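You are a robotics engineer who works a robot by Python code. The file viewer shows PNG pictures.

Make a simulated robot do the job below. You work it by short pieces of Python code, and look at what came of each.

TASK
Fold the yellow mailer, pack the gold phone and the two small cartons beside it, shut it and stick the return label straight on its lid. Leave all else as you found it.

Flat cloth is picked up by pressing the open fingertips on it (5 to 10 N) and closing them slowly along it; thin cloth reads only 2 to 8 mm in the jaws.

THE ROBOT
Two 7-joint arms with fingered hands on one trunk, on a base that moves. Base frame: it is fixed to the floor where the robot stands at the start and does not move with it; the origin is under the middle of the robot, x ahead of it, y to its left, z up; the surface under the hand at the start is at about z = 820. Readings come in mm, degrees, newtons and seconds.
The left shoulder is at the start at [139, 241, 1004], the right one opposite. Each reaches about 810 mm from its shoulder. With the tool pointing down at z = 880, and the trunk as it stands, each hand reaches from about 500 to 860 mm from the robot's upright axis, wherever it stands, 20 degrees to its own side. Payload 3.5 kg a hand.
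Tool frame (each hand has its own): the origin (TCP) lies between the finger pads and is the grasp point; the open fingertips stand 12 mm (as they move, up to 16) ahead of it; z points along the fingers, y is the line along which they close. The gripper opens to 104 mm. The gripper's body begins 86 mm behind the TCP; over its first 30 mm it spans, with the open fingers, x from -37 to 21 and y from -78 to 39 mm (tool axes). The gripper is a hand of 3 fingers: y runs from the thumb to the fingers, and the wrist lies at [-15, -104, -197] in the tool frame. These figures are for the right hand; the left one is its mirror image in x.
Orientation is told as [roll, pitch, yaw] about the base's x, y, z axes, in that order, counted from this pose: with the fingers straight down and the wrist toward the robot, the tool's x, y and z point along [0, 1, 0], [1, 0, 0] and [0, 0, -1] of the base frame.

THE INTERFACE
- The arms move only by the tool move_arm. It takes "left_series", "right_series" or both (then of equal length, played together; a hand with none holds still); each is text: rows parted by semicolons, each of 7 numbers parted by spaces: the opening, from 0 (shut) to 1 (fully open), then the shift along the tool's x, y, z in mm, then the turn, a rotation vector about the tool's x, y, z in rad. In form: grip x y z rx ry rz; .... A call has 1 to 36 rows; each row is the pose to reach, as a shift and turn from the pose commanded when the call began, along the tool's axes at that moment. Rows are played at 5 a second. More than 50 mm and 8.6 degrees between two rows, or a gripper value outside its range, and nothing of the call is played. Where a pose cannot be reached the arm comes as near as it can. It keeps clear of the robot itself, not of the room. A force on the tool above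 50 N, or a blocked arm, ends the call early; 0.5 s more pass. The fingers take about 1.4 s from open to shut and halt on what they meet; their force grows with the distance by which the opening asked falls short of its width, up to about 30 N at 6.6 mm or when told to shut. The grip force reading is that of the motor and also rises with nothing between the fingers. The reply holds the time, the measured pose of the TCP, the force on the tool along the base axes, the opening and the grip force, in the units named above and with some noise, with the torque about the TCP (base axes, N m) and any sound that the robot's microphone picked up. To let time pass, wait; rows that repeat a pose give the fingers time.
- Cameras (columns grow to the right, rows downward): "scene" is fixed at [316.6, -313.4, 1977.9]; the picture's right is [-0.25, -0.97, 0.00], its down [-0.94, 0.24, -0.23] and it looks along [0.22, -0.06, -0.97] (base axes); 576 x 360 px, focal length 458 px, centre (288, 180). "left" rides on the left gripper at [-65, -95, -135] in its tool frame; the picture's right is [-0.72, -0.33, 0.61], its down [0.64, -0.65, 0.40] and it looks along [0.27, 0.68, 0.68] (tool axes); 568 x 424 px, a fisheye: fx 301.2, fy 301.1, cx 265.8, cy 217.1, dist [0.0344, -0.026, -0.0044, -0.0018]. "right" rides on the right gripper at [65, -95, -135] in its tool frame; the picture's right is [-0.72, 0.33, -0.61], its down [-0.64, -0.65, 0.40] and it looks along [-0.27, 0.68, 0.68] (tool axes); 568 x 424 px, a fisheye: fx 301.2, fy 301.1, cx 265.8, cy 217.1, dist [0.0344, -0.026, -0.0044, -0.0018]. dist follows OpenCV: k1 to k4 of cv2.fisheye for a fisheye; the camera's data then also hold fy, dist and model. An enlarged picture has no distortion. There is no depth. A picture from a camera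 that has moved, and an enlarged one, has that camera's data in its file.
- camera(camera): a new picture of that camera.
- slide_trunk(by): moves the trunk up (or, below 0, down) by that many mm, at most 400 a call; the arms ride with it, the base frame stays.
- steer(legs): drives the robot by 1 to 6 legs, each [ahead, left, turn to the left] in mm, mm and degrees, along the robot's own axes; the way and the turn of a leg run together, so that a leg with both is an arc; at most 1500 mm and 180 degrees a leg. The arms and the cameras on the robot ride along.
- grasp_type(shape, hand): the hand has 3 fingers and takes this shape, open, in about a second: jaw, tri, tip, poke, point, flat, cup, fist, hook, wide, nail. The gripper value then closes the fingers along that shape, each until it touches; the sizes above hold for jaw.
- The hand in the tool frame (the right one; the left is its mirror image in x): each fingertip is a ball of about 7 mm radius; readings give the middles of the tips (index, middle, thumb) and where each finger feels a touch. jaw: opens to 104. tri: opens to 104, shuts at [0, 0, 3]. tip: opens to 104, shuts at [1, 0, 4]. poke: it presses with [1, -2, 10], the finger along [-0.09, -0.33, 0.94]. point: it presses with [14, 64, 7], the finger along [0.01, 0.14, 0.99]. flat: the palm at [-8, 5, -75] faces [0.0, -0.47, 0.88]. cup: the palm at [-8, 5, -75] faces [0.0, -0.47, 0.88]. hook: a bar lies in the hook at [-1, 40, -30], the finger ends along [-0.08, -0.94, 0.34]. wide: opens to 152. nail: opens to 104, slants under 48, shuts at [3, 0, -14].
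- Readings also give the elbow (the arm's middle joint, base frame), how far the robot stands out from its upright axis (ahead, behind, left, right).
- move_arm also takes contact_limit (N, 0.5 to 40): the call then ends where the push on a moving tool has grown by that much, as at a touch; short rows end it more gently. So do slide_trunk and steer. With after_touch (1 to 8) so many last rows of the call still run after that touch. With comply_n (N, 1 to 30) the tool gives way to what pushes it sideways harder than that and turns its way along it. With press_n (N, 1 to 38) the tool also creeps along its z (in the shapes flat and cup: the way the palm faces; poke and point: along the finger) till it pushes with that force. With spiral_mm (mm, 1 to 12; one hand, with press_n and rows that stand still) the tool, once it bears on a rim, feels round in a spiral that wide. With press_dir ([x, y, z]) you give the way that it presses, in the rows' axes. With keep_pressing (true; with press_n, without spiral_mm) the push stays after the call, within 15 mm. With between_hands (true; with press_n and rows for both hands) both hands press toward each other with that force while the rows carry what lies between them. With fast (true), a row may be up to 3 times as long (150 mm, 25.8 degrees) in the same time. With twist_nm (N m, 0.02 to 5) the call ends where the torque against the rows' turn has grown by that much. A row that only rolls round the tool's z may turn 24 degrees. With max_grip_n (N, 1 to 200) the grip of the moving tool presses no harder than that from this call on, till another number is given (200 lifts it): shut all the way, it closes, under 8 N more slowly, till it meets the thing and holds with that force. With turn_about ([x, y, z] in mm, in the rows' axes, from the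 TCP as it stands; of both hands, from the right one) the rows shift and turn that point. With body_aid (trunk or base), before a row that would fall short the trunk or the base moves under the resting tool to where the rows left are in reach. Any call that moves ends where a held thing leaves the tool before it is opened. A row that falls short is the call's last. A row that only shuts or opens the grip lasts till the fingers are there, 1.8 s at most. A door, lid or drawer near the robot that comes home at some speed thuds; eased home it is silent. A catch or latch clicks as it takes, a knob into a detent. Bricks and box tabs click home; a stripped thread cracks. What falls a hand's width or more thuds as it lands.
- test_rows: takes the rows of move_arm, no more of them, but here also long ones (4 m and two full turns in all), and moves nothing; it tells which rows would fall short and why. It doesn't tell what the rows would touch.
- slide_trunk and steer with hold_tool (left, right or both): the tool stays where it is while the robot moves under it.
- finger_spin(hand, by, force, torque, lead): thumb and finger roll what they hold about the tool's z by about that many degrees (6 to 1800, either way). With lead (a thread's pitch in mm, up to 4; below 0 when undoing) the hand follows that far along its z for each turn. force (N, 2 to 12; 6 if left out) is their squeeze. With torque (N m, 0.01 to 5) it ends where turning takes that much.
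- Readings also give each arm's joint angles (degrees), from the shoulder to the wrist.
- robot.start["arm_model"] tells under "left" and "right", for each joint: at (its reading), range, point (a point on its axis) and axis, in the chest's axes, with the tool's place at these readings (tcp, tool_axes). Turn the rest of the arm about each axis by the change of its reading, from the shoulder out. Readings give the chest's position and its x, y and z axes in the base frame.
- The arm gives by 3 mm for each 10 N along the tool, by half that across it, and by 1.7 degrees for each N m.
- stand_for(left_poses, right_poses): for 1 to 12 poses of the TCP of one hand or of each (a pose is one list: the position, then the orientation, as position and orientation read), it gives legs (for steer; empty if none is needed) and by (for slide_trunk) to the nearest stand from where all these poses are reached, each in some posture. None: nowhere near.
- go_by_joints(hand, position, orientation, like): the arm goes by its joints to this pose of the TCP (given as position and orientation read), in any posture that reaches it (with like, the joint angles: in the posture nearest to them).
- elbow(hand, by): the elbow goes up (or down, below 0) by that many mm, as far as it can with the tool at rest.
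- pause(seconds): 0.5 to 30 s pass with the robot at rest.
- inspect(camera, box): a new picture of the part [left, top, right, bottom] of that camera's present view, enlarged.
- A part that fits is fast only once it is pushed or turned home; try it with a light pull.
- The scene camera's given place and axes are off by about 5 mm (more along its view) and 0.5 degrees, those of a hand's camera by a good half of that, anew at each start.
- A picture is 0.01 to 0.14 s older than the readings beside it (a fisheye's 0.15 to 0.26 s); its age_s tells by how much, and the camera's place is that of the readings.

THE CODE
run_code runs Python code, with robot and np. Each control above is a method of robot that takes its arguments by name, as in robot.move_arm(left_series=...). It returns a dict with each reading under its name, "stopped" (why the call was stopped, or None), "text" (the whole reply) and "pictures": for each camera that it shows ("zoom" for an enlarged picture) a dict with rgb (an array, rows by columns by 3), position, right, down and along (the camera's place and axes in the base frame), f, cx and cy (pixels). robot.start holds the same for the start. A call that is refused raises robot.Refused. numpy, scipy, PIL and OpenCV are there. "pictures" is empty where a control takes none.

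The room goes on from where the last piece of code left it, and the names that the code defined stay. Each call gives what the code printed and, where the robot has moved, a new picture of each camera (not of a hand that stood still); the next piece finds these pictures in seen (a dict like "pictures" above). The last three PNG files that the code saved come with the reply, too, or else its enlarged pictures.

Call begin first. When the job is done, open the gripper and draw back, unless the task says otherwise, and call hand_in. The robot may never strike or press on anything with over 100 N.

Request:
begin()

```text
The code runs in /workdir/runs/start0.
time_s: 0.0
left_position: [464.7, -34.6, 1196.3]
left_orientation: [0.0, 0.1, 0.1]
left_contact_force: [0.3, -0.7, 0.5]
left_ft_torque: [0.0, 0.0, -0.01]
left_opening: 103.7
left_finger_force: 0.1
left_shape: jaw
left_fingertips: [[-6.3, 57.7, 2.8], [11.2, 59.2, 4.1], [-0.1, -58.5, 1.9]]
left_joint angles: [155.9, -1.7, -66.3, 65.7, 89.2, -115.2, 69.3]
left_elbow: [337.5, 206.5, 1231.3]
right_position: [317.5, -470.5, 1064.1]
right_orientation: [0.0, 0.0, 0.2]
right_contact_force: [0.5, -0.3, 0.1]
right_ft_torque: [0.01, 0.0, 0.04]
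right_opening: 103.7
right_finger_force: 0.1
right_shape: jaw
right_fingertips: [[5.5, 57.9, 2.6], [-10.6, 58.6, 3.8], [0.2, -58.9, 2.5]]
right_joint angles: [-55.1, 78.9, 141.2, 114.3, 107.3, -115.2, 18.8]
right_elbow: [95.8, -538.3, 1017.1]
trunk travel left (down, up): [-105.0, 649.0]
robot x, y, heading: [-0.9, 1.9, -0.1]
stands out: [541.0, 240.0, 301.0, 603.0]
chest position: [119.7, 0.2, 1011.2]
chest axes: [[0.9427, 0.0, -0.3335], [0.0, 1.0, 0.0], [0.3335, 0.0, 0.9427]]
at 0 s; pictures: scene, right, left
```

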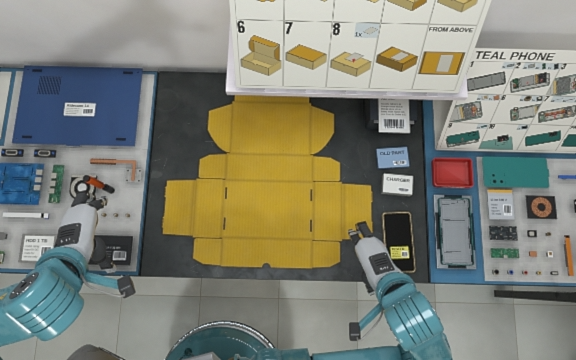

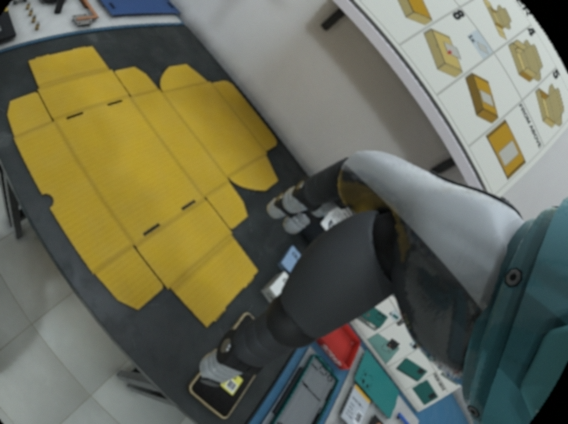

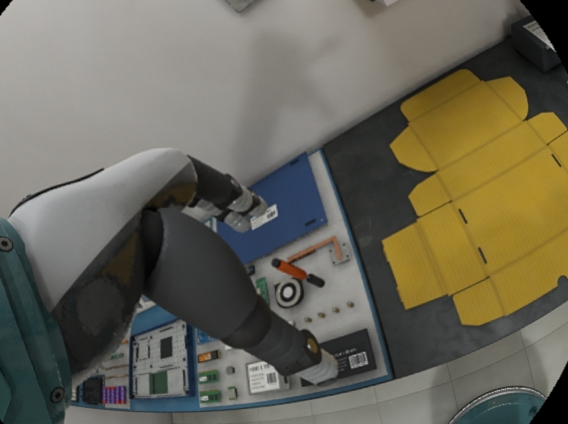

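```python
print(robot.start.keys())
for k,v in robot.start['pictures'].items():
    print(k,{a:b for a,b in v.items() if a!='rgb'})
print(robot.start['arm_model'])
r=robot.inspect(camera='scene',box=[220,0,500,110])
r=robot.inspect(camera='scene',box=[150,85,390,280])
r=robot.inspect(camera='scene',box=[340,85,480,280])
```

```text
dict_keys(['stopped', 'text', 'time_s', 'left_position', 'left_orientation', 'left_contact_force', 'left_ft_torque', 'left_opening', 'left_finger_force', 'left_shape', 'left_fingertips', 'left_joint angles', 'left_elbow', 'right_position', 'right_orientation', 'right_contact_force', 'right_ft_torque', 'right_opening', 'right_finger_force', 'right_shape', 'right_fingertips', 'right_joint angles', 'right_elbow', 'trunk travel left (down, up)', 'robot x, y, heading', 'stands out', 'chest position', 'chest axes', 'pictures', 'arm_model'])
scene {'position': array([ 316.6, -313.4, 1977.9]), 'right': array([-0.2456, -0.9694,  0.    ]), 'down': array([-0.9436,  0.2391, -0.2292]), 'along': array([ 0.2222, -0.0563, -0.9734]), 'f': 457.7, 'cx': 288.0, 'cy': 180.0, 'age_s': 0.075}
right {'position': array([ 221.6, -408.2, 1199.6]), 'right': array([ 0.327 , -0.7168,  0.6158]), 'down': array([-0.6517, -0.643 , -0.4023]), 'along': array([ 0.6843, -0.2698, -0.6774]), 'f': 301.2, 'cx': 265.8, 'cy': 217.1, 'fy': 301.1, 'dist': array([ 0.0344, -0.026 , -0.0044, -0.0018]), 'model': 'fisheye', 'age_s': 0.183}
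left {'position': array([ 370.5, -100.9, 1331.3]), 'right': array([-0.3252, -0.719 , -0.6142]), 'down': array([-0.6545,  0.64  , -0.4027]), 'along': array([ 0.6826,  0.2711, -0.6787]), 'f': 301.2, 'cx': 265.8, 'cy': 217.1, 'fy': 301.1, 'dist': array([ 0.0344, -0.026 , -0.0044, -0.0018]), 'model': 'fisheye', 'age_s': 0.203}
{'left': {'at': [155.85, -1.69, -66.29, 65.75, 89.18, -115.17, 69.25], 'range': [[-66.0, 170.0], [-23.0, 147.0], [-147.0, 147.0], [2.0, 144.0], [-164.0, 164.0], [-115.0, 115.0], [-172.0, 172.0]], 'point': [[20.0, 173.5, 0.0], [20.0, 240.5, 0.0], [57.0, 237.8, 82.5], [132.5, 205.3, 279.1], [131.9, 139.9, 346.1], [98.5, -20.3, 441.1], [144.3, -20.3, 410.8]], 'axis': [[0.0, -1.0, 0.0], [-0.9125, 0.0, 0.4091], [-0.4089, 0.0295, -0.9121], [0.8306, -0.4019, -0.3854], [0.1766, 0.8466, -0.5021], [-0.5161, -0.3547, -0.7796], [-0.8336, -0.0009, 0.5523]], 'slides': [False, False, False, False, False, False, False], 'tcp': [262.7, -35.3, 290.0], 'tool_axes': [[-0.001, 1.0, 0.0], [0.9428, 0.001, 0.3334], [0.3334, 0.0004, -0.9428]]}, 'right': {'at': [-55.11, 78.89, 141.19, 114.31, 107.33, -115.17, 18.83], 'range': [[-66.0, 170.0], [-23.0, 147.0], [-147.0, 147.0], [2.0, 144.0], [-164.0, 164.0], [-115.0, 115.0], [-172.0, 172.0]], 'point': [[20.0, -173.5, 0.0], [20.0, -240.5, 0.0], [5.7, -329.3, -10.0], [-26.0, -539.9, -4.8], [-18.9, -540.9, 88.5], [3.6, -485.2, 268.1], [49.4, -485.3, 237.7]], 'axis': [[0.0, -1.0, 0.0], [-0.572, 0.0, 0.8202], [-0.1581, -0.9812, -0.1103], [-0.9857, 0.1502, 0.0768], [0.1187, 0.2939, 0.9484], [0.1791, -0.9459, 0.2707], [0.8335, -0.0002, -0.5525]], 'slides': [False, False, False, False, False, False, False], 'tcp': [167.8, -470.3, 116.9], 'tool_axes': [[-0.0008, 1.0, -0.0017], [0.9429, 0.0013, 0.3331], [0.3331, -0.0013, -0.9429]]}}
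at 0 s; pictures: 002_zoom.png, 003_zoom.png, 004_zoom.png
```

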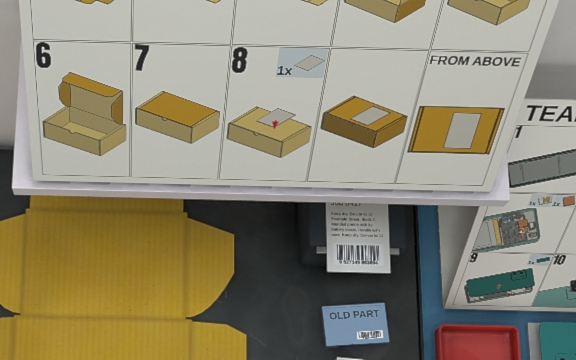

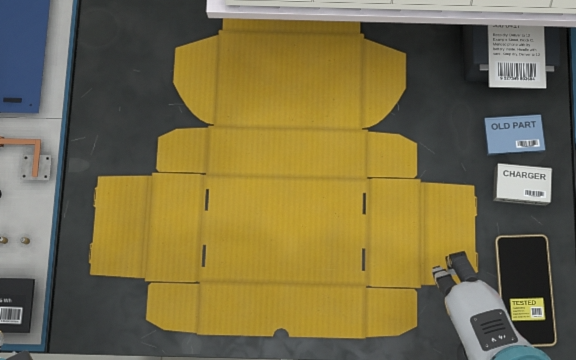

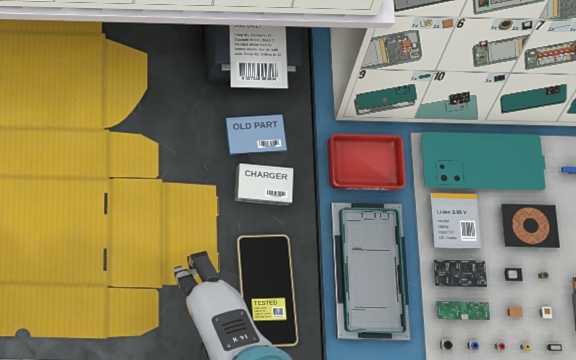

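```python
r=robot.inspect(camera='right',box=[370,0,568,210])
r=robot.inspect(camera='left',box=[370,30,568,340])
r=robot.inspect(camera='scene',box=[225,0,365,100])
```

```text
at 0 s; pictures: 005_zoom.png, 006_zoom.png, 007_zoom.png
```

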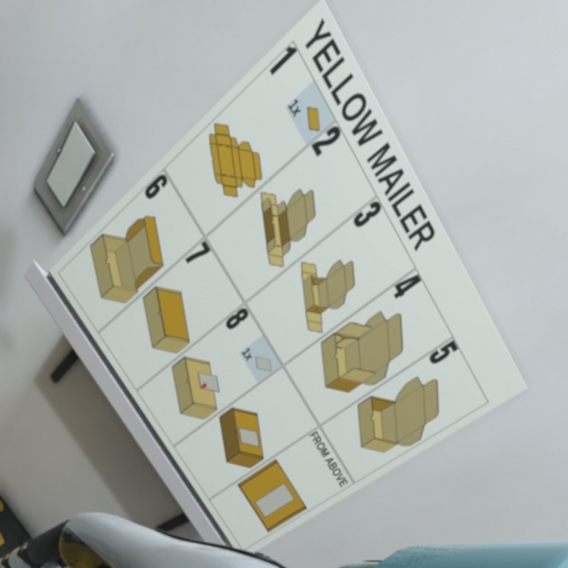

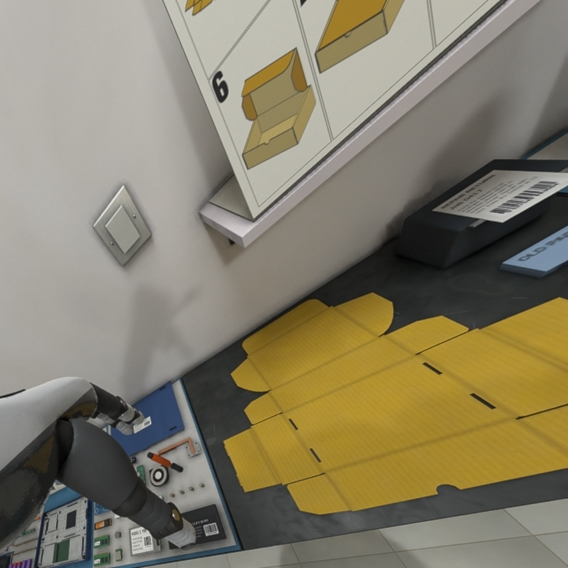

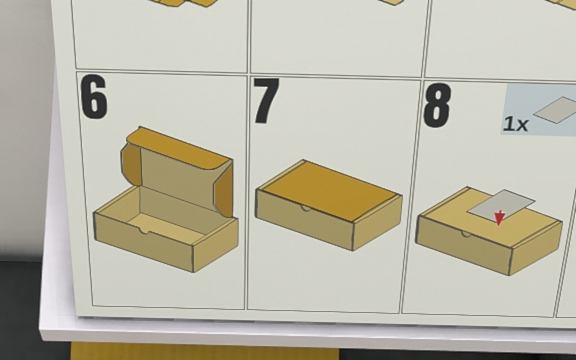

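```python
from PIL import Image
import cv2
def save(name,rgb): Image.fromarray(np.asarray(rgb).astype(np.uint8)).save(name)
ims=[]
for box in ([465,-0,535,70],[480,30,550,100],[495,60,565,130],[498,85,568,155]):
    r=robot.inspect(camera='right',box=box)
    im=Image.fromarray(r['pictures']['zoom']['rgb']).rotate(58,resample=Image.BICUBIC)
    ims.append(np.array(im))
save('a.png',np.vstack([np.hstack(ims[:2]),np.hstack(ims[2:])]))
```

```text
at 0 s; pictures: a.png
```

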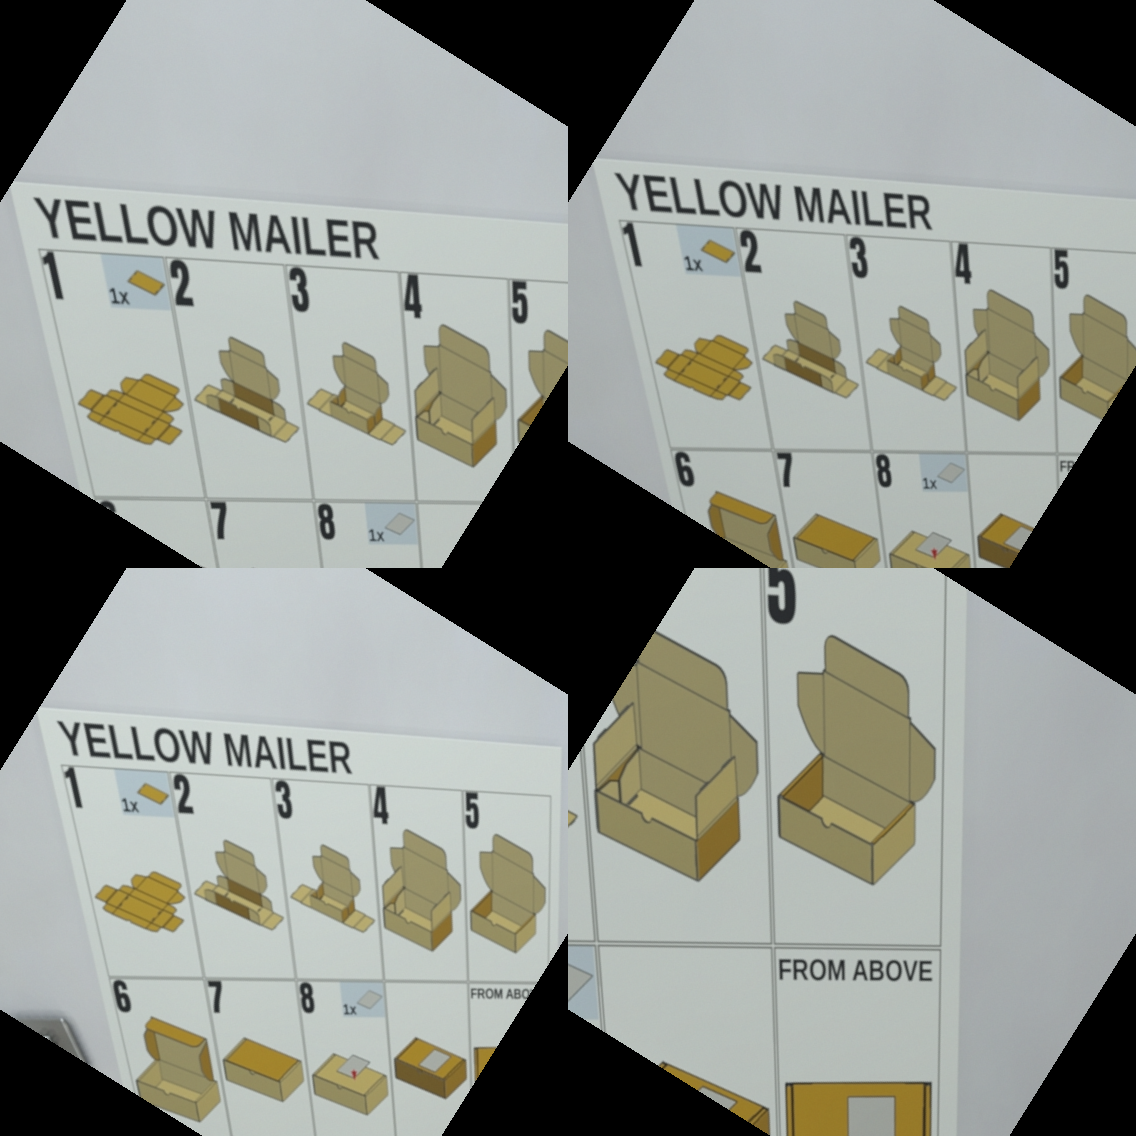

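```python
ims=[]
for box in ([475,20,520,65],[490,45,535,90],[498,62,543,107],[470,130,535,195]):
    r=robot.inspect(camera='right',box=box)
    im=Image.fromarray(r['pictures']['zoom']['rgb']).rotate(58,resample=Image.BICUBIC)
    ims.append(np.array(im)); print({a:b for a,b in r['pictures']['zoom'].items() if a!='rgb'})
save('a.png',np.vstack([np.hstack(ims[:2]),np.hstack(ims[2:])]))
```

```text
{'position': array([ 221.6, -408.2, 1199.6]), 'right': array([ 0.327 , -0.7168,  0.6158]), 'down': array([-0.6517, -0.643 , -0.4023]), 'along': array([ 0.6843, -0.2698, -0.6774]), 'f': 1068.4, 'cx': -985.9, 'cy': 1244.8, 'age_s': 0.183}
{'position': array([ 221.6, -408.2, 1199.6]), 'right': array([ 0.327 , -0.7168,  0.6158]), 'down': array([-0.6517, -0.643 , -0.4023]), 'along': array([ 0.6843, -0.2698, -0.6774]), 'f': 1062.1, 'cx': -1047.5, 'cy': 1097.1, 'age_s': 0.183}
{'position': array([ 221.6, -408.2, 1199.6]), 'right': array([ 0.327 , -0.7168,  0.6158]), 'down': array([-0.6517, -0.643 , -0.4023]), 'along': array([ 0.6843, -0.2698, -0.6774]), 'f': 1071.0, 'cx': -1091.7, 'cy': 1007.0, 'age_s': 0.183}
{'position': array([ 221.6, -408.2, 1199.6]), 'right': array([ 0.327 , -0.7168,  0.6158]), 'down': array([-0.6517, -0.643 , -0.4023]), 'along': array([ 0.6843, -0.2698, -0.6774]), 'f': 1162.1, 'cx': -925.4, 'cy': 575.6, 'age_s': 0.183}
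at 0 s; pictures: a.png
```

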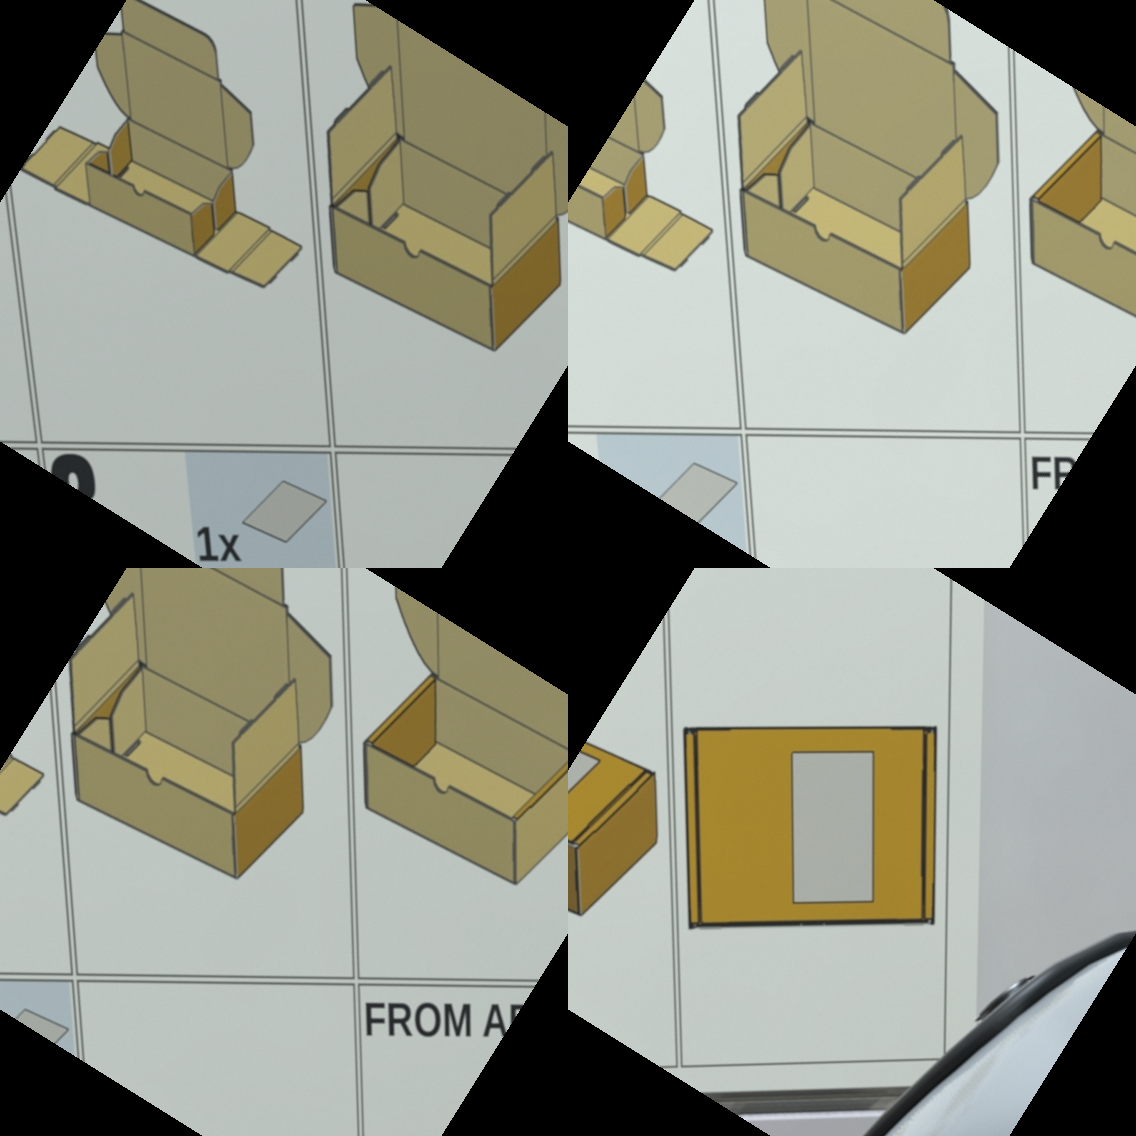

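```python
lib = r'''
import numpy as np, cv2
from PIL import Image, ImageDraw
from scipy.spatial.transform import Rotation as Rot
def save(name,rgb): Image.fromarray(np.asarray(rgb).astype(np.uint8)).save(name)
def proj(c,P):
    P=np.asarray(P,float); d=P-np.array(c['position'])
    x=d@np.array(c['right']); y=d@np.array(c['down']); z=d@np.array(c['along'])
    if c.get('model')=='fisheye':
        r=np.hypot(x,y)+1e-9; th=np.arctan2(r,z); k=c['dist']
        td=th*(1+k[0]*th**2+k[1]*th**4+k[2]*th**6+k[3]*th**8)
        td=np.where(th>1.35,10,td)
        return np.stack([c['cx']+c['f']*td*x/r,c['cy']+c['fy']*td*y/r],-1)
    z=np.where(z<1,1e-3,z)
    return np.stack([c['cx']+c['f']*x/z,c['cy']+c['f']*y/z],-1)
def ray(c,px):
    x=(px[0]-c['cx'])/c['f']; y=(px[1]-c['cy'])/c.get('fy',c['f'])
    if c.get('model')=='fisheye':
        td=np.hypot(x,y); k=c['dist']; th=td
        for i in range(30): th=td/(1+k[0]*th**2+k[1]*th**4+k[2]*th**6+k[3]*th**8)
        v=np.array([np.sin(th)*x/td,np.sin(th)*y/td,np.cos(th)])
    else: v=np.array([x,y,1.])
    d=v[0]*np.array(c['right'])+v[1]*np.array(c['down'])+v[2]*np.array(c['along'])
    return d/np.linalg.norm(d)
def hit(c,px,z):
    d=ray(c,px); p=np.array(c['position'],float); return p+d*(z-p[2])/d[2]
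def tri(obs):
    A=np.zeros((3,3)); b=np.zeros(3)
    for c,px in obs:
        d=ray(c,px); M=np.eye(3)-np.outer(d,d); A+=M; b+=M@np.array(c['position'])
    P=np.linalg.solve(A,b)
    return P,[np.linalg.norm(np.cross(P-np.array(c['position']),ray(c,px))) for c,px in obs]
'''
open('lib.py','w').write(lib); exec(lib)
S=robot.start['pictures']
z=robot.inspect(camera='scene',box=[150,85,390,280])['pictures']['zoom']
print({a:b for a,b in z.items() if a!='rgb'})
for n,p in dict(sl1=(207,190),sl2=(204,267),sr1=(364,193),sr2=(364,270),fl=(200,333),fr=(367,336)).items():
    print(n,hit(z,p,822).round(1))
print(hit(S['scene'],(141,276),820),hit(S['scene'],(428,282),820))
```

```text
{'position': array([ 316.6, -313.4, 1977.9]), 'right': array([-0.2456, -0.9694,  0.    ]), 'down': array([-0.9436,  0.2391, -0.2292]), 'along': array([ 0.2222, -0.0563, -0.9734]), 'f': 845.1, 'cx': 321.2, 'cy': 175.4, 'age_s': 0.075}
sl1 [ 599.4 -220.2  822. ]
sl2 [ 494.9 -192.9  822. ]
sr1 [ 541.3 -432.1  822. ]
sr2 [ 437.1 -404.4  822. ]
fl [ 409.3 -168.6  822. ]
fr [ 350.2 -385.5  822. ]
[433.54337671  32.55429251 820.        ] [ 245.16026381 -651.94255783  820.        ]
at 0 s; pictures: 016_zoom.png
```

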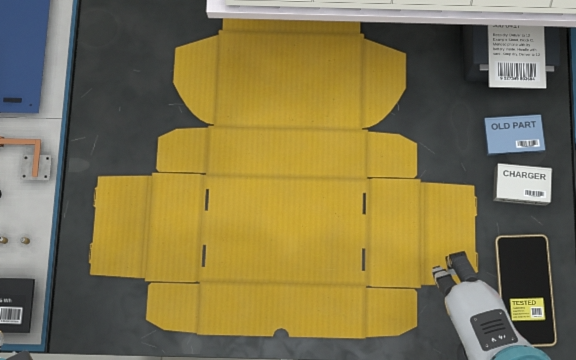

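```python
lib2 = r'''
YAW=-15.3; O=np.array([518.2,-312.4,820.])
RT=Rot.from_euler('z',YAW,degrees=True).as_matrix()
def B(p): return np.asarray(p,float)@RT.T+O      # table -> base
def T(p): return (np.asarray(p,float)-O)@RT      # base -> table
def ortho(c,xr,yr,z=2,s=2.,grid=50,lab=True):
    xs=np.arange(xr[1],xr[0],-1/s); ys=np.arange(yr[1],yr[0],-1/s)
    Y,X=np.meshgrid(ys,xs); P=B(np.stack([X,Y,np.full_like(X,z)],-1))
    uv=proj(c,P).astype(np.float32)
    im=cv2.remap(np.ascontiguousarray(c['rgb']).astype(np.uint8),uv[...,0]-.5,uv[...,1]-.5,cv2.INTER_CUBIC)
    im=Image.fromarray(im); d=ImageDraw.Draw(im,'RGBA')
    if grid:
        for x in range(int(np.ceil(xr[0]/grid))*grid,int(xr[1])+1,grid):
            d.line([(0,(xr[1]-x)*s),(im.width,(xr[1]-x)*s)],fill=(0,255,255,70)); d.text((2,(xr[1]-x)*s),str(x),fill=(255,60,60,255))
        for y in range(int(np.ceil(yr[0]/grid))*grid,int(yr[1])+1,grid):
            d.line([((yr[1]-y)*s,0),((yr[1]-y)*s,im.height)],fill=(0,255,255,70)); d.text(((yr[1]-y)*s+2,2),str(y),fill=(255,60,60,255))
    return np.array(im)
'''
open('lib.py','a').write(lib2); exec(lib2)
z=robot.inspect(camera='scene',box=[150,85,430,290])['pictures']['zoom']
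save('a.png',ortho(z,(-190,420),(-420,320),s=1.8))
print(T([-0.9,1.9,820]))
```

```text
[-583.63705553  166.18389638    0.        ]
at 0 s; pictures: a.png
```

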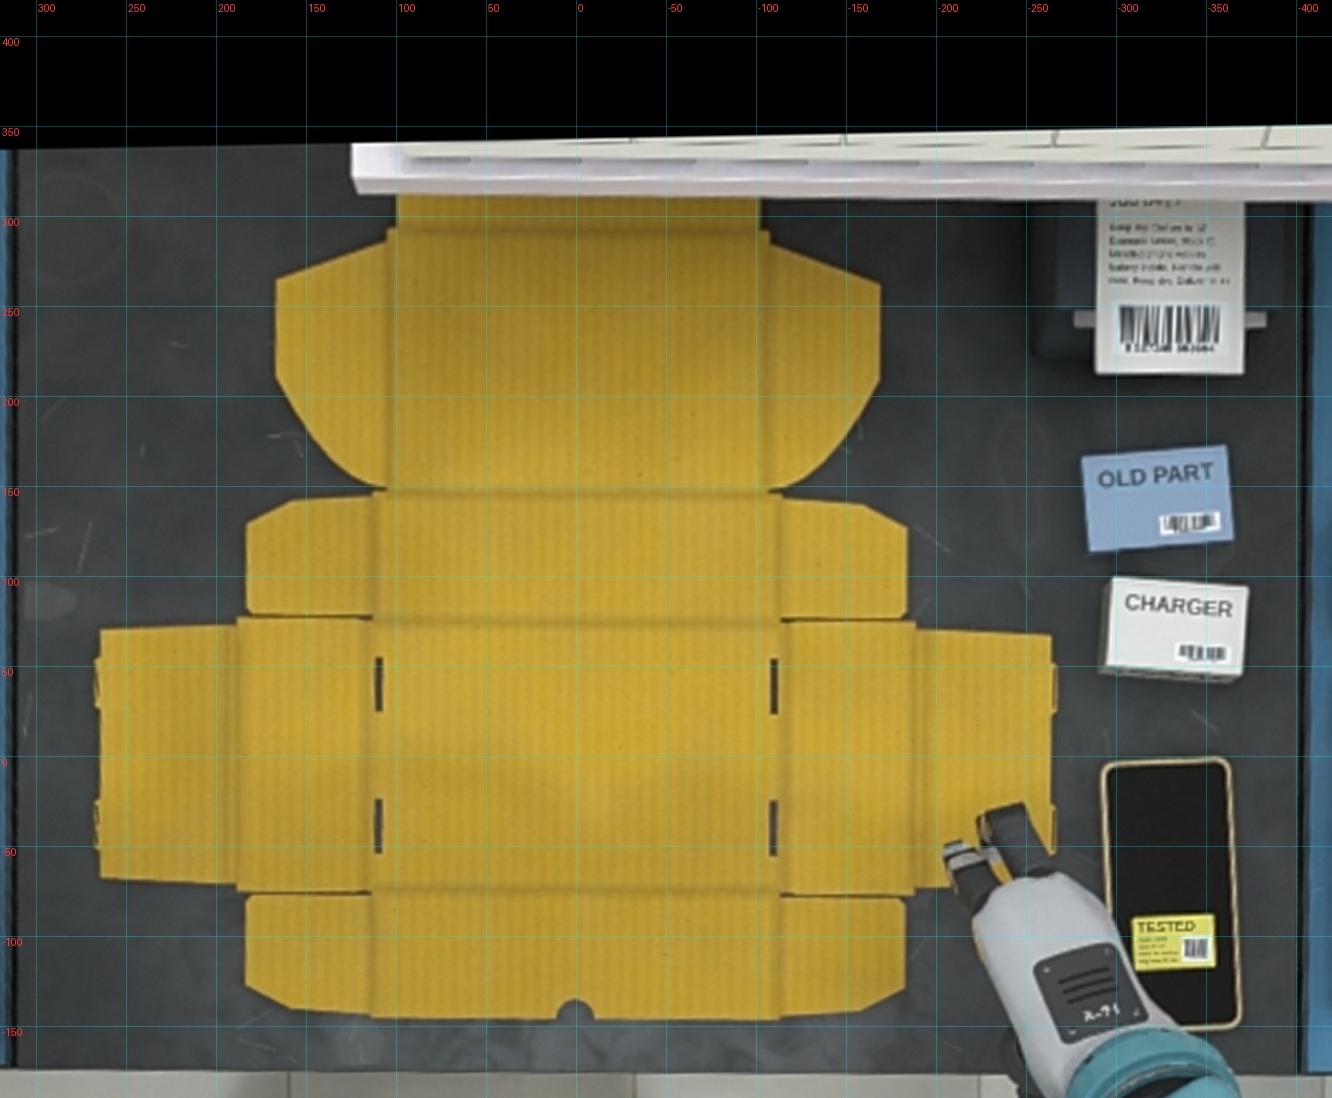

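```python
import time
zr=robot.inspect(camera='right',box=[370,0,568,210])['pictures']['zoom']
zl=robot.inspect(camera='left',box=[370,30,568,340])['pictures']['zoom']
zs=robot.inspect(camera='scene',box=[220,0,500,110])['pictures']['zoom']
P,e=tri([(zl,(245,238)),(zs,(13,188))]); print('shelf front top',T(P),e)
P,e=tri([(zl,(245,238)),(zs,(13,188)),(zr,(25,272))]); print('shelf front top',T(P),e)
print('shelf back',T(hit(zl,(199,210),P[2])))
P,e=tri([(zl,(432,209)),(zs,(326,203))]); print(T(P),e)
a=robot.inspect(camera='right',box=[0,30,290,330])['pictures']['zoom']
b=robot.inspect(camera='left',box=[370,60,568,330])['pictures']['zoom']
save('a.png',ortho(a,(-190,420),(-420,320),s=1.5))
save('b.png',ortho(b,(-190,420),(-420,320),s=1.5))
save('c.png',a['rgb'])
```

```text
shelf front top [167.26742901  64.34571595 339.13409315] [np.float64(7.923423821187661), np.float64(7.92342382118768)]
shelf front top [167.14918945  66.50288847 335.01491964] [np.float64(9.562196316361614), np.float64(7.774620918194459), np.float64(6.449063759553732)]
shelf back [403.14930666  54.54543766 335.01491964]
[ 270.64723613 -270.26266506   92.61879949] [np.float64(1.5664936559872278), np.float64(1.5664936559872253)]
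at 0 s; pictures: a.png, b.png, c.png
```

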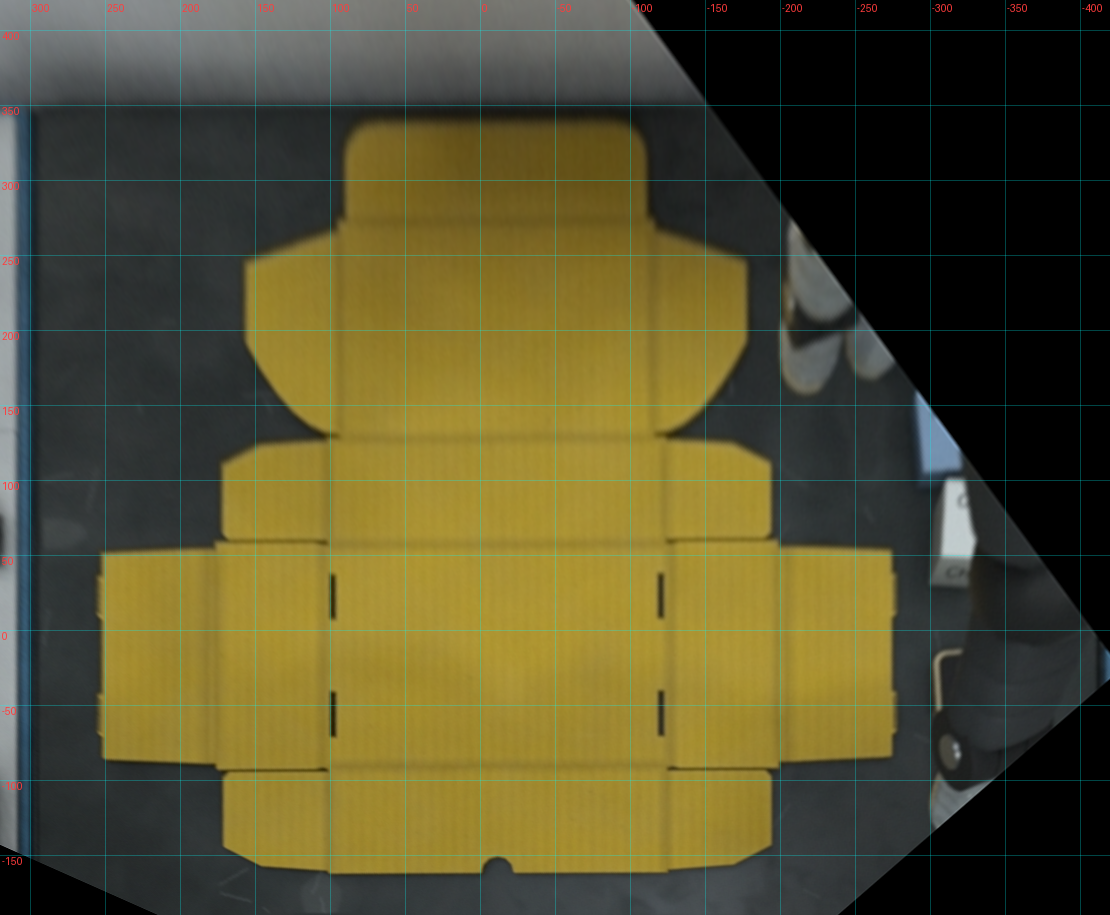

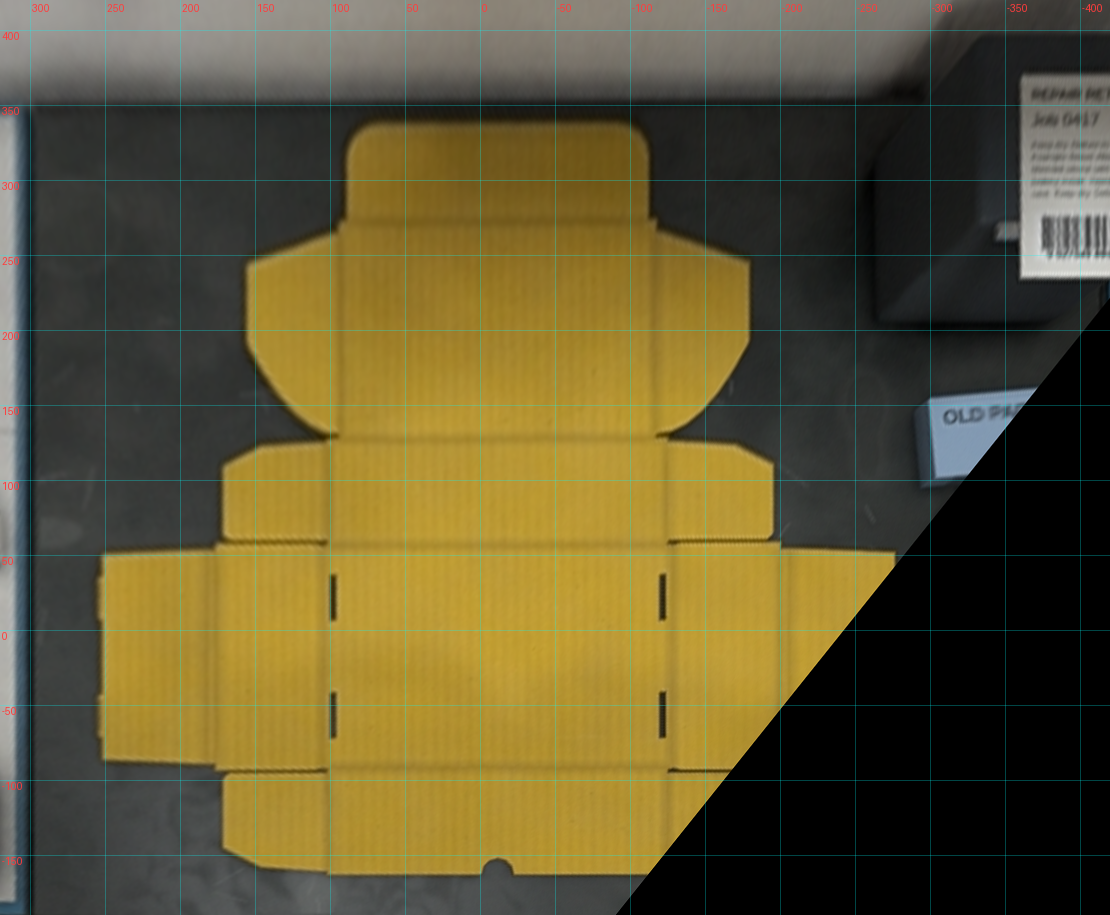

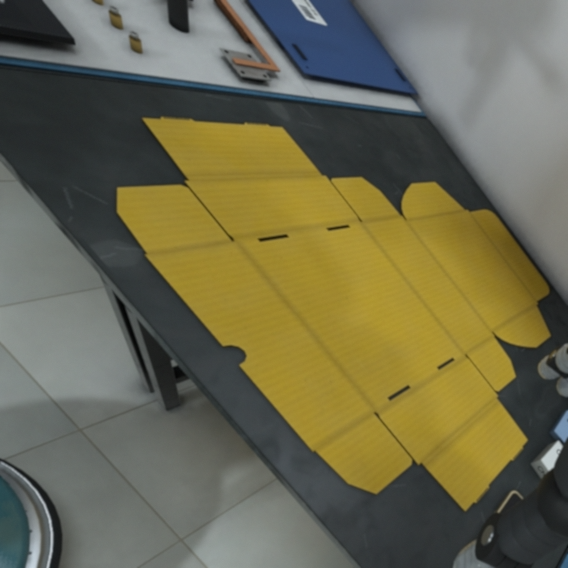

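```python
O=B([-17.3,-11.2,0]); print(O)
lib3 = r'''
R0=np.array([[0,1,0],[1,0,0],[0,0,-1.]]).T
def ori2R(o): return Rot.from_euler('xyz',o,degrees=True).as_matrix()@R0
def R2ori(R): return Rot.from_matrix(R@R0.T).as_euler('xyz',degrees=True)
def E(roll=0,pitch=0,yaw=0): return ori2R([roll,pitch,yaw])   # in table frame
def rot(ax,deg):
    v=np.array({'x':[1,0,0],'y':[0,1,0],'z':[0,0,1]}[ax] if isinstance(ax,str) else ax,float)
    return Rot.from_rotvec(v/np.linalg.norm(v)*np.radians(deg)).as_matrix()
class St: pass
st=St(); st.last=None; st.cmd={}; st.grip={'left':1.,'right':1.}
def meas(h,r=None):
    r=r or st.last
    return T(r[h+'_position']), RT.T@ori2R(r[h+'_orientation'])
def tips(h,r=None):
    r=r or st.last; p,R=meas(h,r); return np.array(r[h+'_fingertips'])@R.T+p
def force(h,r=None):
    r=r or st.last; return np.array(r[h+'_contact_force'])@RT
def sync(h=None):
    for k in ([h] if h else ['left','right']): st.cmd[k]=meas(k)
def upd(r,resync=True):
    st.last=r
    if resync: sync()
    return r
def show(hs=('left','right')):
    r=st.last
    if isinstance(hs,str): hs=[hs]
    for h in hs:
        p,R=meas(h)
        print(h,'p',p.round(1),'ori',R2ori(R).round(1),'F',force(h).round(1),'open',r[h+'_opening'],'gf',r[h+'_finger_force'],r[h+'_shape'],'q',np.round(r[h+'_joint angles']).astype(int),'elb',T(r[h+'_elbow']).round(0))
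    ex=[l for l in r['text'].split('\n') if any(w in l.lower() for w in ('sound','touch','stop','short','click','thud'))]
    if r['stopped'] or ex: print('  >>',r['stopped'],ex)
'''
open('lib.py','a').write('\nO=np.array(%r)\n'%list(map(float,O))+lib3); exec(lib3)
chest=[]
upd(robot.start); show()
for i in range(3):
    r=upd(robot.slide_trunk(by=80)); print(r['chest position'],r['chest axes'],r['trunk travel left (down, up)'])
show()
tg=B([-640,0,0]); x,y,hd=r['robot x, y, heading']
print(tg)
print(r['text'])
```

```text
[ 498.5577785  -318.63803932  820.        ]
left p [-107.6  265.   376.3] ori [ 0.   0.1 15.4] F [ 0.5 -0.6  0.5] open 103.7 gf 0.1 jaw q [ 156   -2  -66   66   89 -115   69] elb [-294.  464.  411.]
right p [-134.6 -194.3  244.1] ori [ 0.   0.  15.5] F [ 0.6 -0.2  0.1] open 103.7 gf 0.1 jaw q [ -55   79  141  114  107 -115   19] elb [-331. -318.  197.]
[86.8, -1.2, 1089.6] [[0.9708, 0.0001, -0.2399], [-0.0001, 1.0, 0.0001], [0.2399, -0.0001, 0.9708]] [-185.0, 569.0]
[59.2, 0.1, 1168.1] [[0.9871, 0.0001, -0.1599], [-0.0001, 1.0, 0.0001], [0.1599, -0.0001, 0.9871]] [-265.0, 489.0]
[34.9, -0.9, 1249.1] [[0.9954, 0.0, -0.0961], [0.0, 1.0, 0.0001], [0.0961, -0.0001, 0.9954]] [-343.0, 411.0]
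left p [-106.4  264.5  615.7] ori [-0.1 -0.1 15.4] F [-0.5  0.6  1.2] open 103.7 gf 0.0 jaw q [ 133  -11  -54   46   63 -115   50] elb [-340.  403.  617.]
right p [-134.4 -195.2  483.9] ori [-0.1 -0.1 15.5] F [0.  0.2 0.4] open 103.7 gf 0.1 jaw q [   2   89   62  108   96 -110   19] elb [-355. -328.  448.]
[-118.75896931 -149.75928734  820.        ]
time_s: 4.8
left_position: [465.7, -35.4, 1435.7]
left_orientation: [-0.1, -0.1, 0.1]
left_contact_force: [-0.3, 0.7, 1.2]
left_ft_torque: [-0.01, 0.01, 0.01]
left_opening: 103.7
left_finger_force: 0.0
left_shape: jaw
left_fingertips: [[-6.3, 57.7, 2.8], [11.2, 59.2, 4.1], [-0.1, -58.5, 1.9]]
left_joint angles: [132.8, -10.6, -53.9, 45.7, 63.1, -115.0, 50.3]
left_elbow: [277.1, 160.1, 1437.3]
right_position: [317.4, -471.4, 1303.9]
right_orientation: [-0.1, -0.1, 0.2]
right_contact_force: [0.1, 0.2, 0.4]
right_ft_torque: [0.01, 0.01, 0.0]
right_opening: 103.7
right_finger_force: 0.1
right_shape: jaw
right_fingertips: [[5.5, 57.9, 2.6], [-10.6, 58.6, 3.8], [0.2, -58.9, 2.5]]
right_joint angles: [1.5, 89.4, 62.5, 108.2, 96.5, -110.4, 18.7]
right_elbow: [69.4, -541.8, 1268.0]
trunk travel left (down, up): [-343.0, 411.0]
robot x, y, heading: [-0.8, 1.9, -0.1]
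stands out: [541.0, 240.0, 302.0, 600.0]
chest position: [34.9, -0.9, 1249.1]
chest axes: [[0.9954, 0.0, -0.0961], [0.0, 1.0, 0.0001], [0.0961, -0.0001, 0.9954]]
at 5 s; pictures: scene, right, left
```

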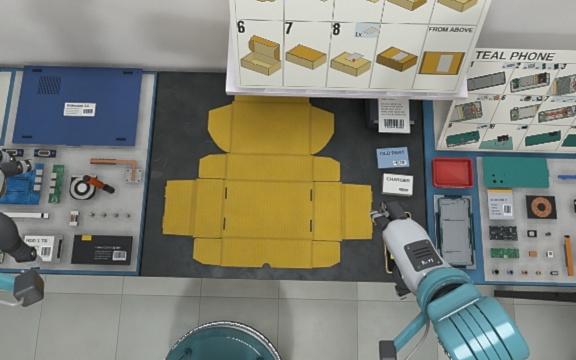

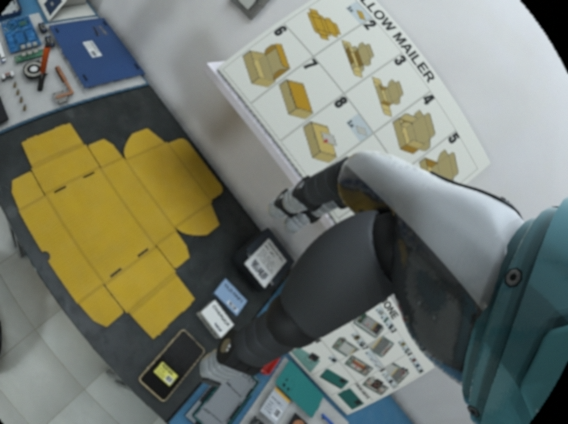

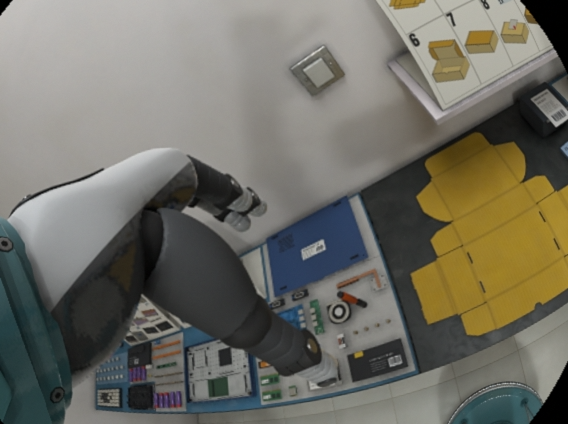

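```python
lib4 = r'''
from scipy.optimize import least_squares
AM=robot.start['arm_model']
def fk_chest(h,q):
    m=AM[h]; R=np.eye(3); t=np.zeros(3); pts=[]
    for i in range(7):
        a=np.array(m['axis'][i]); a=a/np.linalg.norm(a); p=np.array(m['point'][i])
        pts.append(R@p+t)
        Ri=Rot.from_rotvec(a*np.radians(q[i]-m['at'][i])).as_matrix()
        t=R@(p-Ri@p)+t; R=R@Ri
    return R@np.array(m['tcp'])+t, R@np.array(m['tool_axes']).T, np.array(pts)
def chest_T(r=None):
    r=r or st.last
    return T(r['chest position']), RT.T@np.array(r['chest axes']).T
def fk(h,q,ch=None):
    cp,cR=ch or chest_T(); p,R,pts=fk_chest(h,q); return cR@p+cp,cR@R,pts@cR.T+cp
def ik(h,p,R,q0=None,ch=None,w=0.02):
    ch=ch or chest_T(); rg=np.array(AM[h]['range'])
    q0=np.array(st.last[h+'_joint angles'] if q0 is None else q0,float); q0=np.clip(q0,rg[:,0]+1,rg[:,1]-1)
    mid=rg.mean(1); half=(rg[:,1]-rg[:,0])/2
    def f(q):
        pp,RR,_=fk(h,q,ch)
        return np.r_[pp-p,Rot.from_matrix(RR@R.T).as_rotvec()*200,w*(q-q0)*0.3,1.0*((q-mid)/half)**5]
    s=least_squares(f,q0,bounds=(rg[:,0],rg[:,1]),max_nfev=60)
    return s.x,np.linalg.norm(s.fun[:3]),np.degrees(np.linalg.norm(s.fun[3:6])/200)
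def drive_to(x,y,hd=0,**kw):
    X,Y,H=st.last['robot x, y, heading']; tg=B([x,y,0])
    d=Rot.from_euler('z',-H,degrees=True).apply([tg[0]-X,tg[1]-Y,0])
    legs=[]
    if np.hypot(d[0],d[1])>2: legs.append([float(d[0]),float(d[1]),0])
    if abs(YAW+hd-H)>0.5: legs.append([0,0,float(YAW+hd-H)])
    if legs: upd(robot.steer(legs=legs,**kw))
    X,Y,H=st.last['robot x, y, heading']; print('robot at',T([X,Y,820]).round(0),round(H-YAW,1),st.last['stopped'])
'''
open('lib.py','a').write(lib4); exec(lib4)
for h in ('left','right'):
    p,R,pts=fk(h,st.last[h+'_joint angles']); print(p-meas(h)[0],R2ori(R),pts.round(0))
drive_to(-600,0); show()
```

```text
[-0.47816506 -0.49303694  0.9411124 ] [-0.02316102 -0.1870459  15.33082179] [[-558.  357.  427.]
 [-575.  421.  427.]
 [-503.  424.  481.]
 [-340.  404.  618.]
 [-285.  368.  684.]
 [-212.  251.  813.]
 [-180.  260.  770.]]
[0.05494886 0.17766937 1.23511226] [-0.11310695 -0.12058505 15.44422431] [[-466.   22.  427.]
 [-448.  -43.  427.]
 [-425. -130.  426.]
 [-354. -330.  448.]
 [-307. -317.  528.]
 [-232. -237.  682.]
 [-200. -228.  638.]]
robot at [-598.    1.    0.] 0.4 None
left p [-133.6  -33.2  617. ] ori [ 0.  -0.2  0.3] F [ 0.2 -0.5 -0.3] open 103.7 gf 0.0 jaw q [ 133  -11  -54   45   63 -115   50] elb [-325.  163.  623.]
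right p [-279.5 -470.   484.9] ori [ 0.  -0.1  0.4] F [ 0.4  0.7 -0.5] open 103.7 gf 0.0 jaw q [   2   90   62  108   96 -110   19] elb [-529. -542.  447.]
at 7 s; pictures: scene, right, left
```

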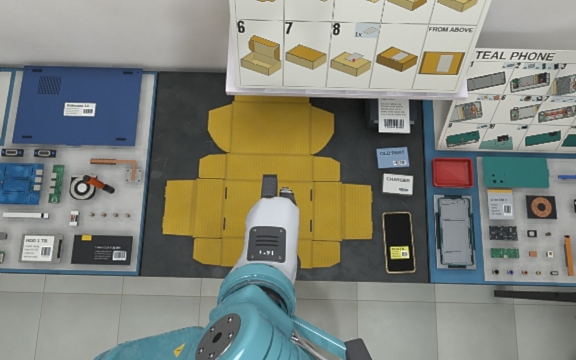

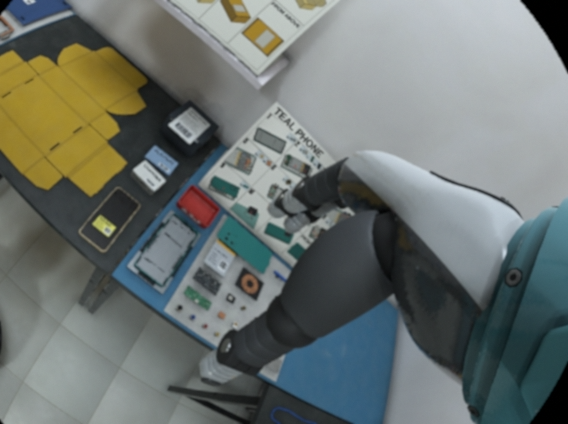

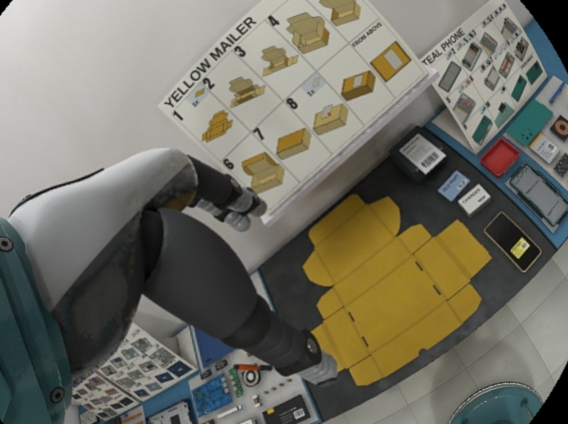

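```python
ref_scene=seen['scene']['rgb'].copy()
for k,v in robot.start['pictures'].items(): save('start_%s.jpg'%k,v['rgb'])
lib5 = r'''
from scipy.spatial.transform import Slerp
def _norm(h,wps):
    out=[]; p,R=st.cmd[h]; g=st.grip[h]
    for w in wps:
        if w is not None:
            if not isinstance(w,tuple): w=(w,)
            if w[0] is not None: p=np.array(w[0],float)
            if len(w)>1 and w[1] is not None: R=w[1]
            if len(w)>2 and w[2] is not None: g=w[2]
        out.append((p,R,g))
    return out
def plan(left=None,right=None,step=40,ang=7.5):
    W={h:_norm(h,w) for h,w in (('left',left),('right',right)) if w is not None}
    n=max(len(w) for w in W.values())
    for h in W: W[h]=W[h]+[W[h][-1]]*(n-len(W[h]))
    cur={h:(st.cmd[h][0],st.cmd[h][1],st.grip[h]) for h in W}; rows={h:[] for h in W}
    for i in range(n):
        k=1
        for h in W:
            a,b=cur[h],W[h][i]
            k=max(k,int(np.ceil(np.linalg.norm(b[0]-a[0])/step-1e-6)),int(np.ceil(np.degrees(Rot.from_matrix(a[1].T@b[1]).magnitude())/ang-1e-6)))
        for h in W:
            a,b=cur[h],W[h][i]; rv=Rot.from_matrix(a[1].T@b[1]).as_rotvec()
            for j in range(1,k+1):
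                s=j/k; rows[h].append((a[0]+(b[0]-a[0])*s,a[1]@Rot.from_rotvec(rv*s).as_matrix(),a[2]+(b[2]-a[2])*s))
            cur[h]=b
    return rows
def ser(h,rows):
    p0,R0_=st.cmd[h]
    return '; '.join('%.4f %.2f %.2f %.2f %.5f %.5f %.5f'%(min(1,max(0,g)),*(R0_.T@(p-p0)),*Rot.from_matrix(R0_.T@R).as_rotvec()) for p,R,g in rows)
def test(left=None,right=None,step=1000,ang=60):
    rows=plan(left,right,step,ang)
    return robot.test_rows(**{h+'_series':ser(h,rows[h]) for h in rows})['text']
def mv(left=None,right=None,step=40,ang=7.5,quiet=False,**kw):
    rows=plan(left,right,step,ang); n=len(next(iter(rows.values())))
    for i in range(0,n,36):
        ch={h:rows[h][i:i+36] for h in rows}
        r=robot.move_arm(**{h+'_series':ser(h,ch[h]) for h in ch},**kw); st.last=r
        bad=False
        for h in ch:
            st.grip[h]=ch[h][-1][2]; pm,Rm=meas(h); pc,Rc,_=ch[h][-1]
            e=np.linalg.norm(pm-pc); ea=np.degrees(Rot.from_matrix(Rm.T@Rc).magnitude()); F=force(h)
            if r['stopped'] or 'press_n' in kw or 'comply_n' in kw or e>3+0.45*np.linalg.norm(F) or ea>2+0.1*np.linalg.norm(F):
                z=Rm[:,2]; Fz=F@z
                st.cmd[h]=(pm-(0.3*Fz*z+0.15*(F-Fz*z))*(np.linalg.norm(F)>2),Rm)
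                if not(r['stopped'] or 'press_n' in kw or 'comply_n' in kw): print('!! off',h,round(e,1),round(ea,1)); bad=True
            else: st.cmd[h]=(pc,Rc)
        if r['stopped'] or bad: break
    st.ok=not(r['stopped'] or bad)
    if not quiet or not st.ok: show(list(rows))
    return r
def m1(h,*wps,**kw): return mv(**{h:list(wps)},**kw)
def shape(h,s):
    st.last=robot.grasp_type(shape=s,hand=h); st.grip[h]=1.; return st.last
def cam(c): return robot.camera(camera=c)['pictures'][c]
def zoom(c,box): return robot.inspect(camera=c,box=[int(b) for b in box])['pictures']['zoom']
def gj(h,p,R,like=None):
    kw={} if like is None else dict(like=[float(x) for x in like])
    st.last=robot.go_by_joints(hand=h,position=[float(x) for x in B(p)],orientation=[float(x) for x in R2ori(RT@R)],**kw); sync(h); show(h)
'''
open('lib.py','a').write(lib5); exec(lib5)
print(test(left=[([-130,170,330],E(0,0,-20))],right=[([-130,-170,330],E(0,0,20))]))
print(test(left=[([-130,170,330],E(0,0,-20)),[-60,150,150]],right=[([-130,-170,330],E(0,0,20)),[-60,-150,150]]))
print(ik('left',np.array([-60,150,150]),E(0,0,-20)),ik('right',np.array([-60,-150,150]),E(0,0,20)))
```

```text
every row is in reach
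left fingertips at the last pose, as now bent (base frame): [[461.0, -160.0, 1146.0], [472.0, -146.0, 1145.0], [369.0, -87.0, 1147.0]]
right fingertips at the last pose, as now bent (base frame): [[386.0, -438.0, 1146.0], [388.0, -454.0, 1145.0], [270.0, -453.0, 1147.0]]
every row is in reach
left fingertips at the last pose, as now bent (base frame): [[524.0, -198.0, 966.0], [534.0, -184.0, 965.0], [432.0, -125.0, 967.0]]
right fingertips at the last pose, as now bent (base frame): [[458.0, -437.0, 966.0], [461.0, -454.0, 965.0], [342.0, -453.0, 967.0]]
(array([ 72.9703937 ,  42.40839089, -75.56618565, 104.0767878 ,
        49.05659889, -64.64516494,  43.96709457]), np.float64(0.0009637541571552696), np.float64(0.0004311465347175835)) (array([-65.36484374, 145.18937325,  48.19958555, 104.68671305,
        56.24498436, -35.75721952,  72.47415676]), np.float64(0.013766387813530812), np.float64(0.0019169195709054195))
at 7 s; pictures: scene
```

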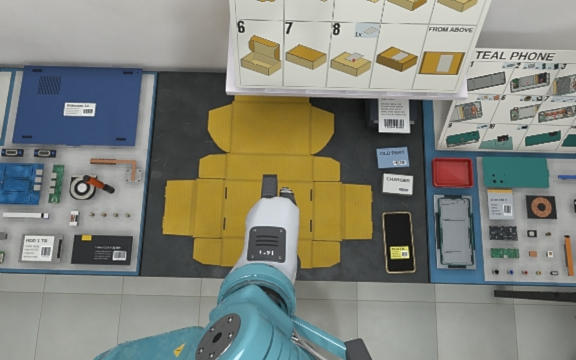

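```python
mv(left=[([-130,170,450],E(0,0,-20)),([-130,170,330],),[-80,170,180]],right=[([-200,-300,400],E(0,0,10)),([-130,-170,330],E(0,0,20)),[-80,-170,180]])
```

```text
left p [-80.4 169.1 178.4] ori [  0.1   0.2 -20. ] F [-0.4 -0.1  1.1] open 104.0 gf 0.0 jaw q [ 84  49 -85 111  55 -62  48] elb [-331.  450.  387.]
right p [ -80.1 -171.2  179.8] ori [ 0.1  0.1 19.9] F [-0.1  0.3 -0.3] open 103.8 gf 0.1 jaw q [-59 140  47 112  60 -37  69] elb [-317. -421.  516.]
at 11 s; pictures: scene, right, left
```

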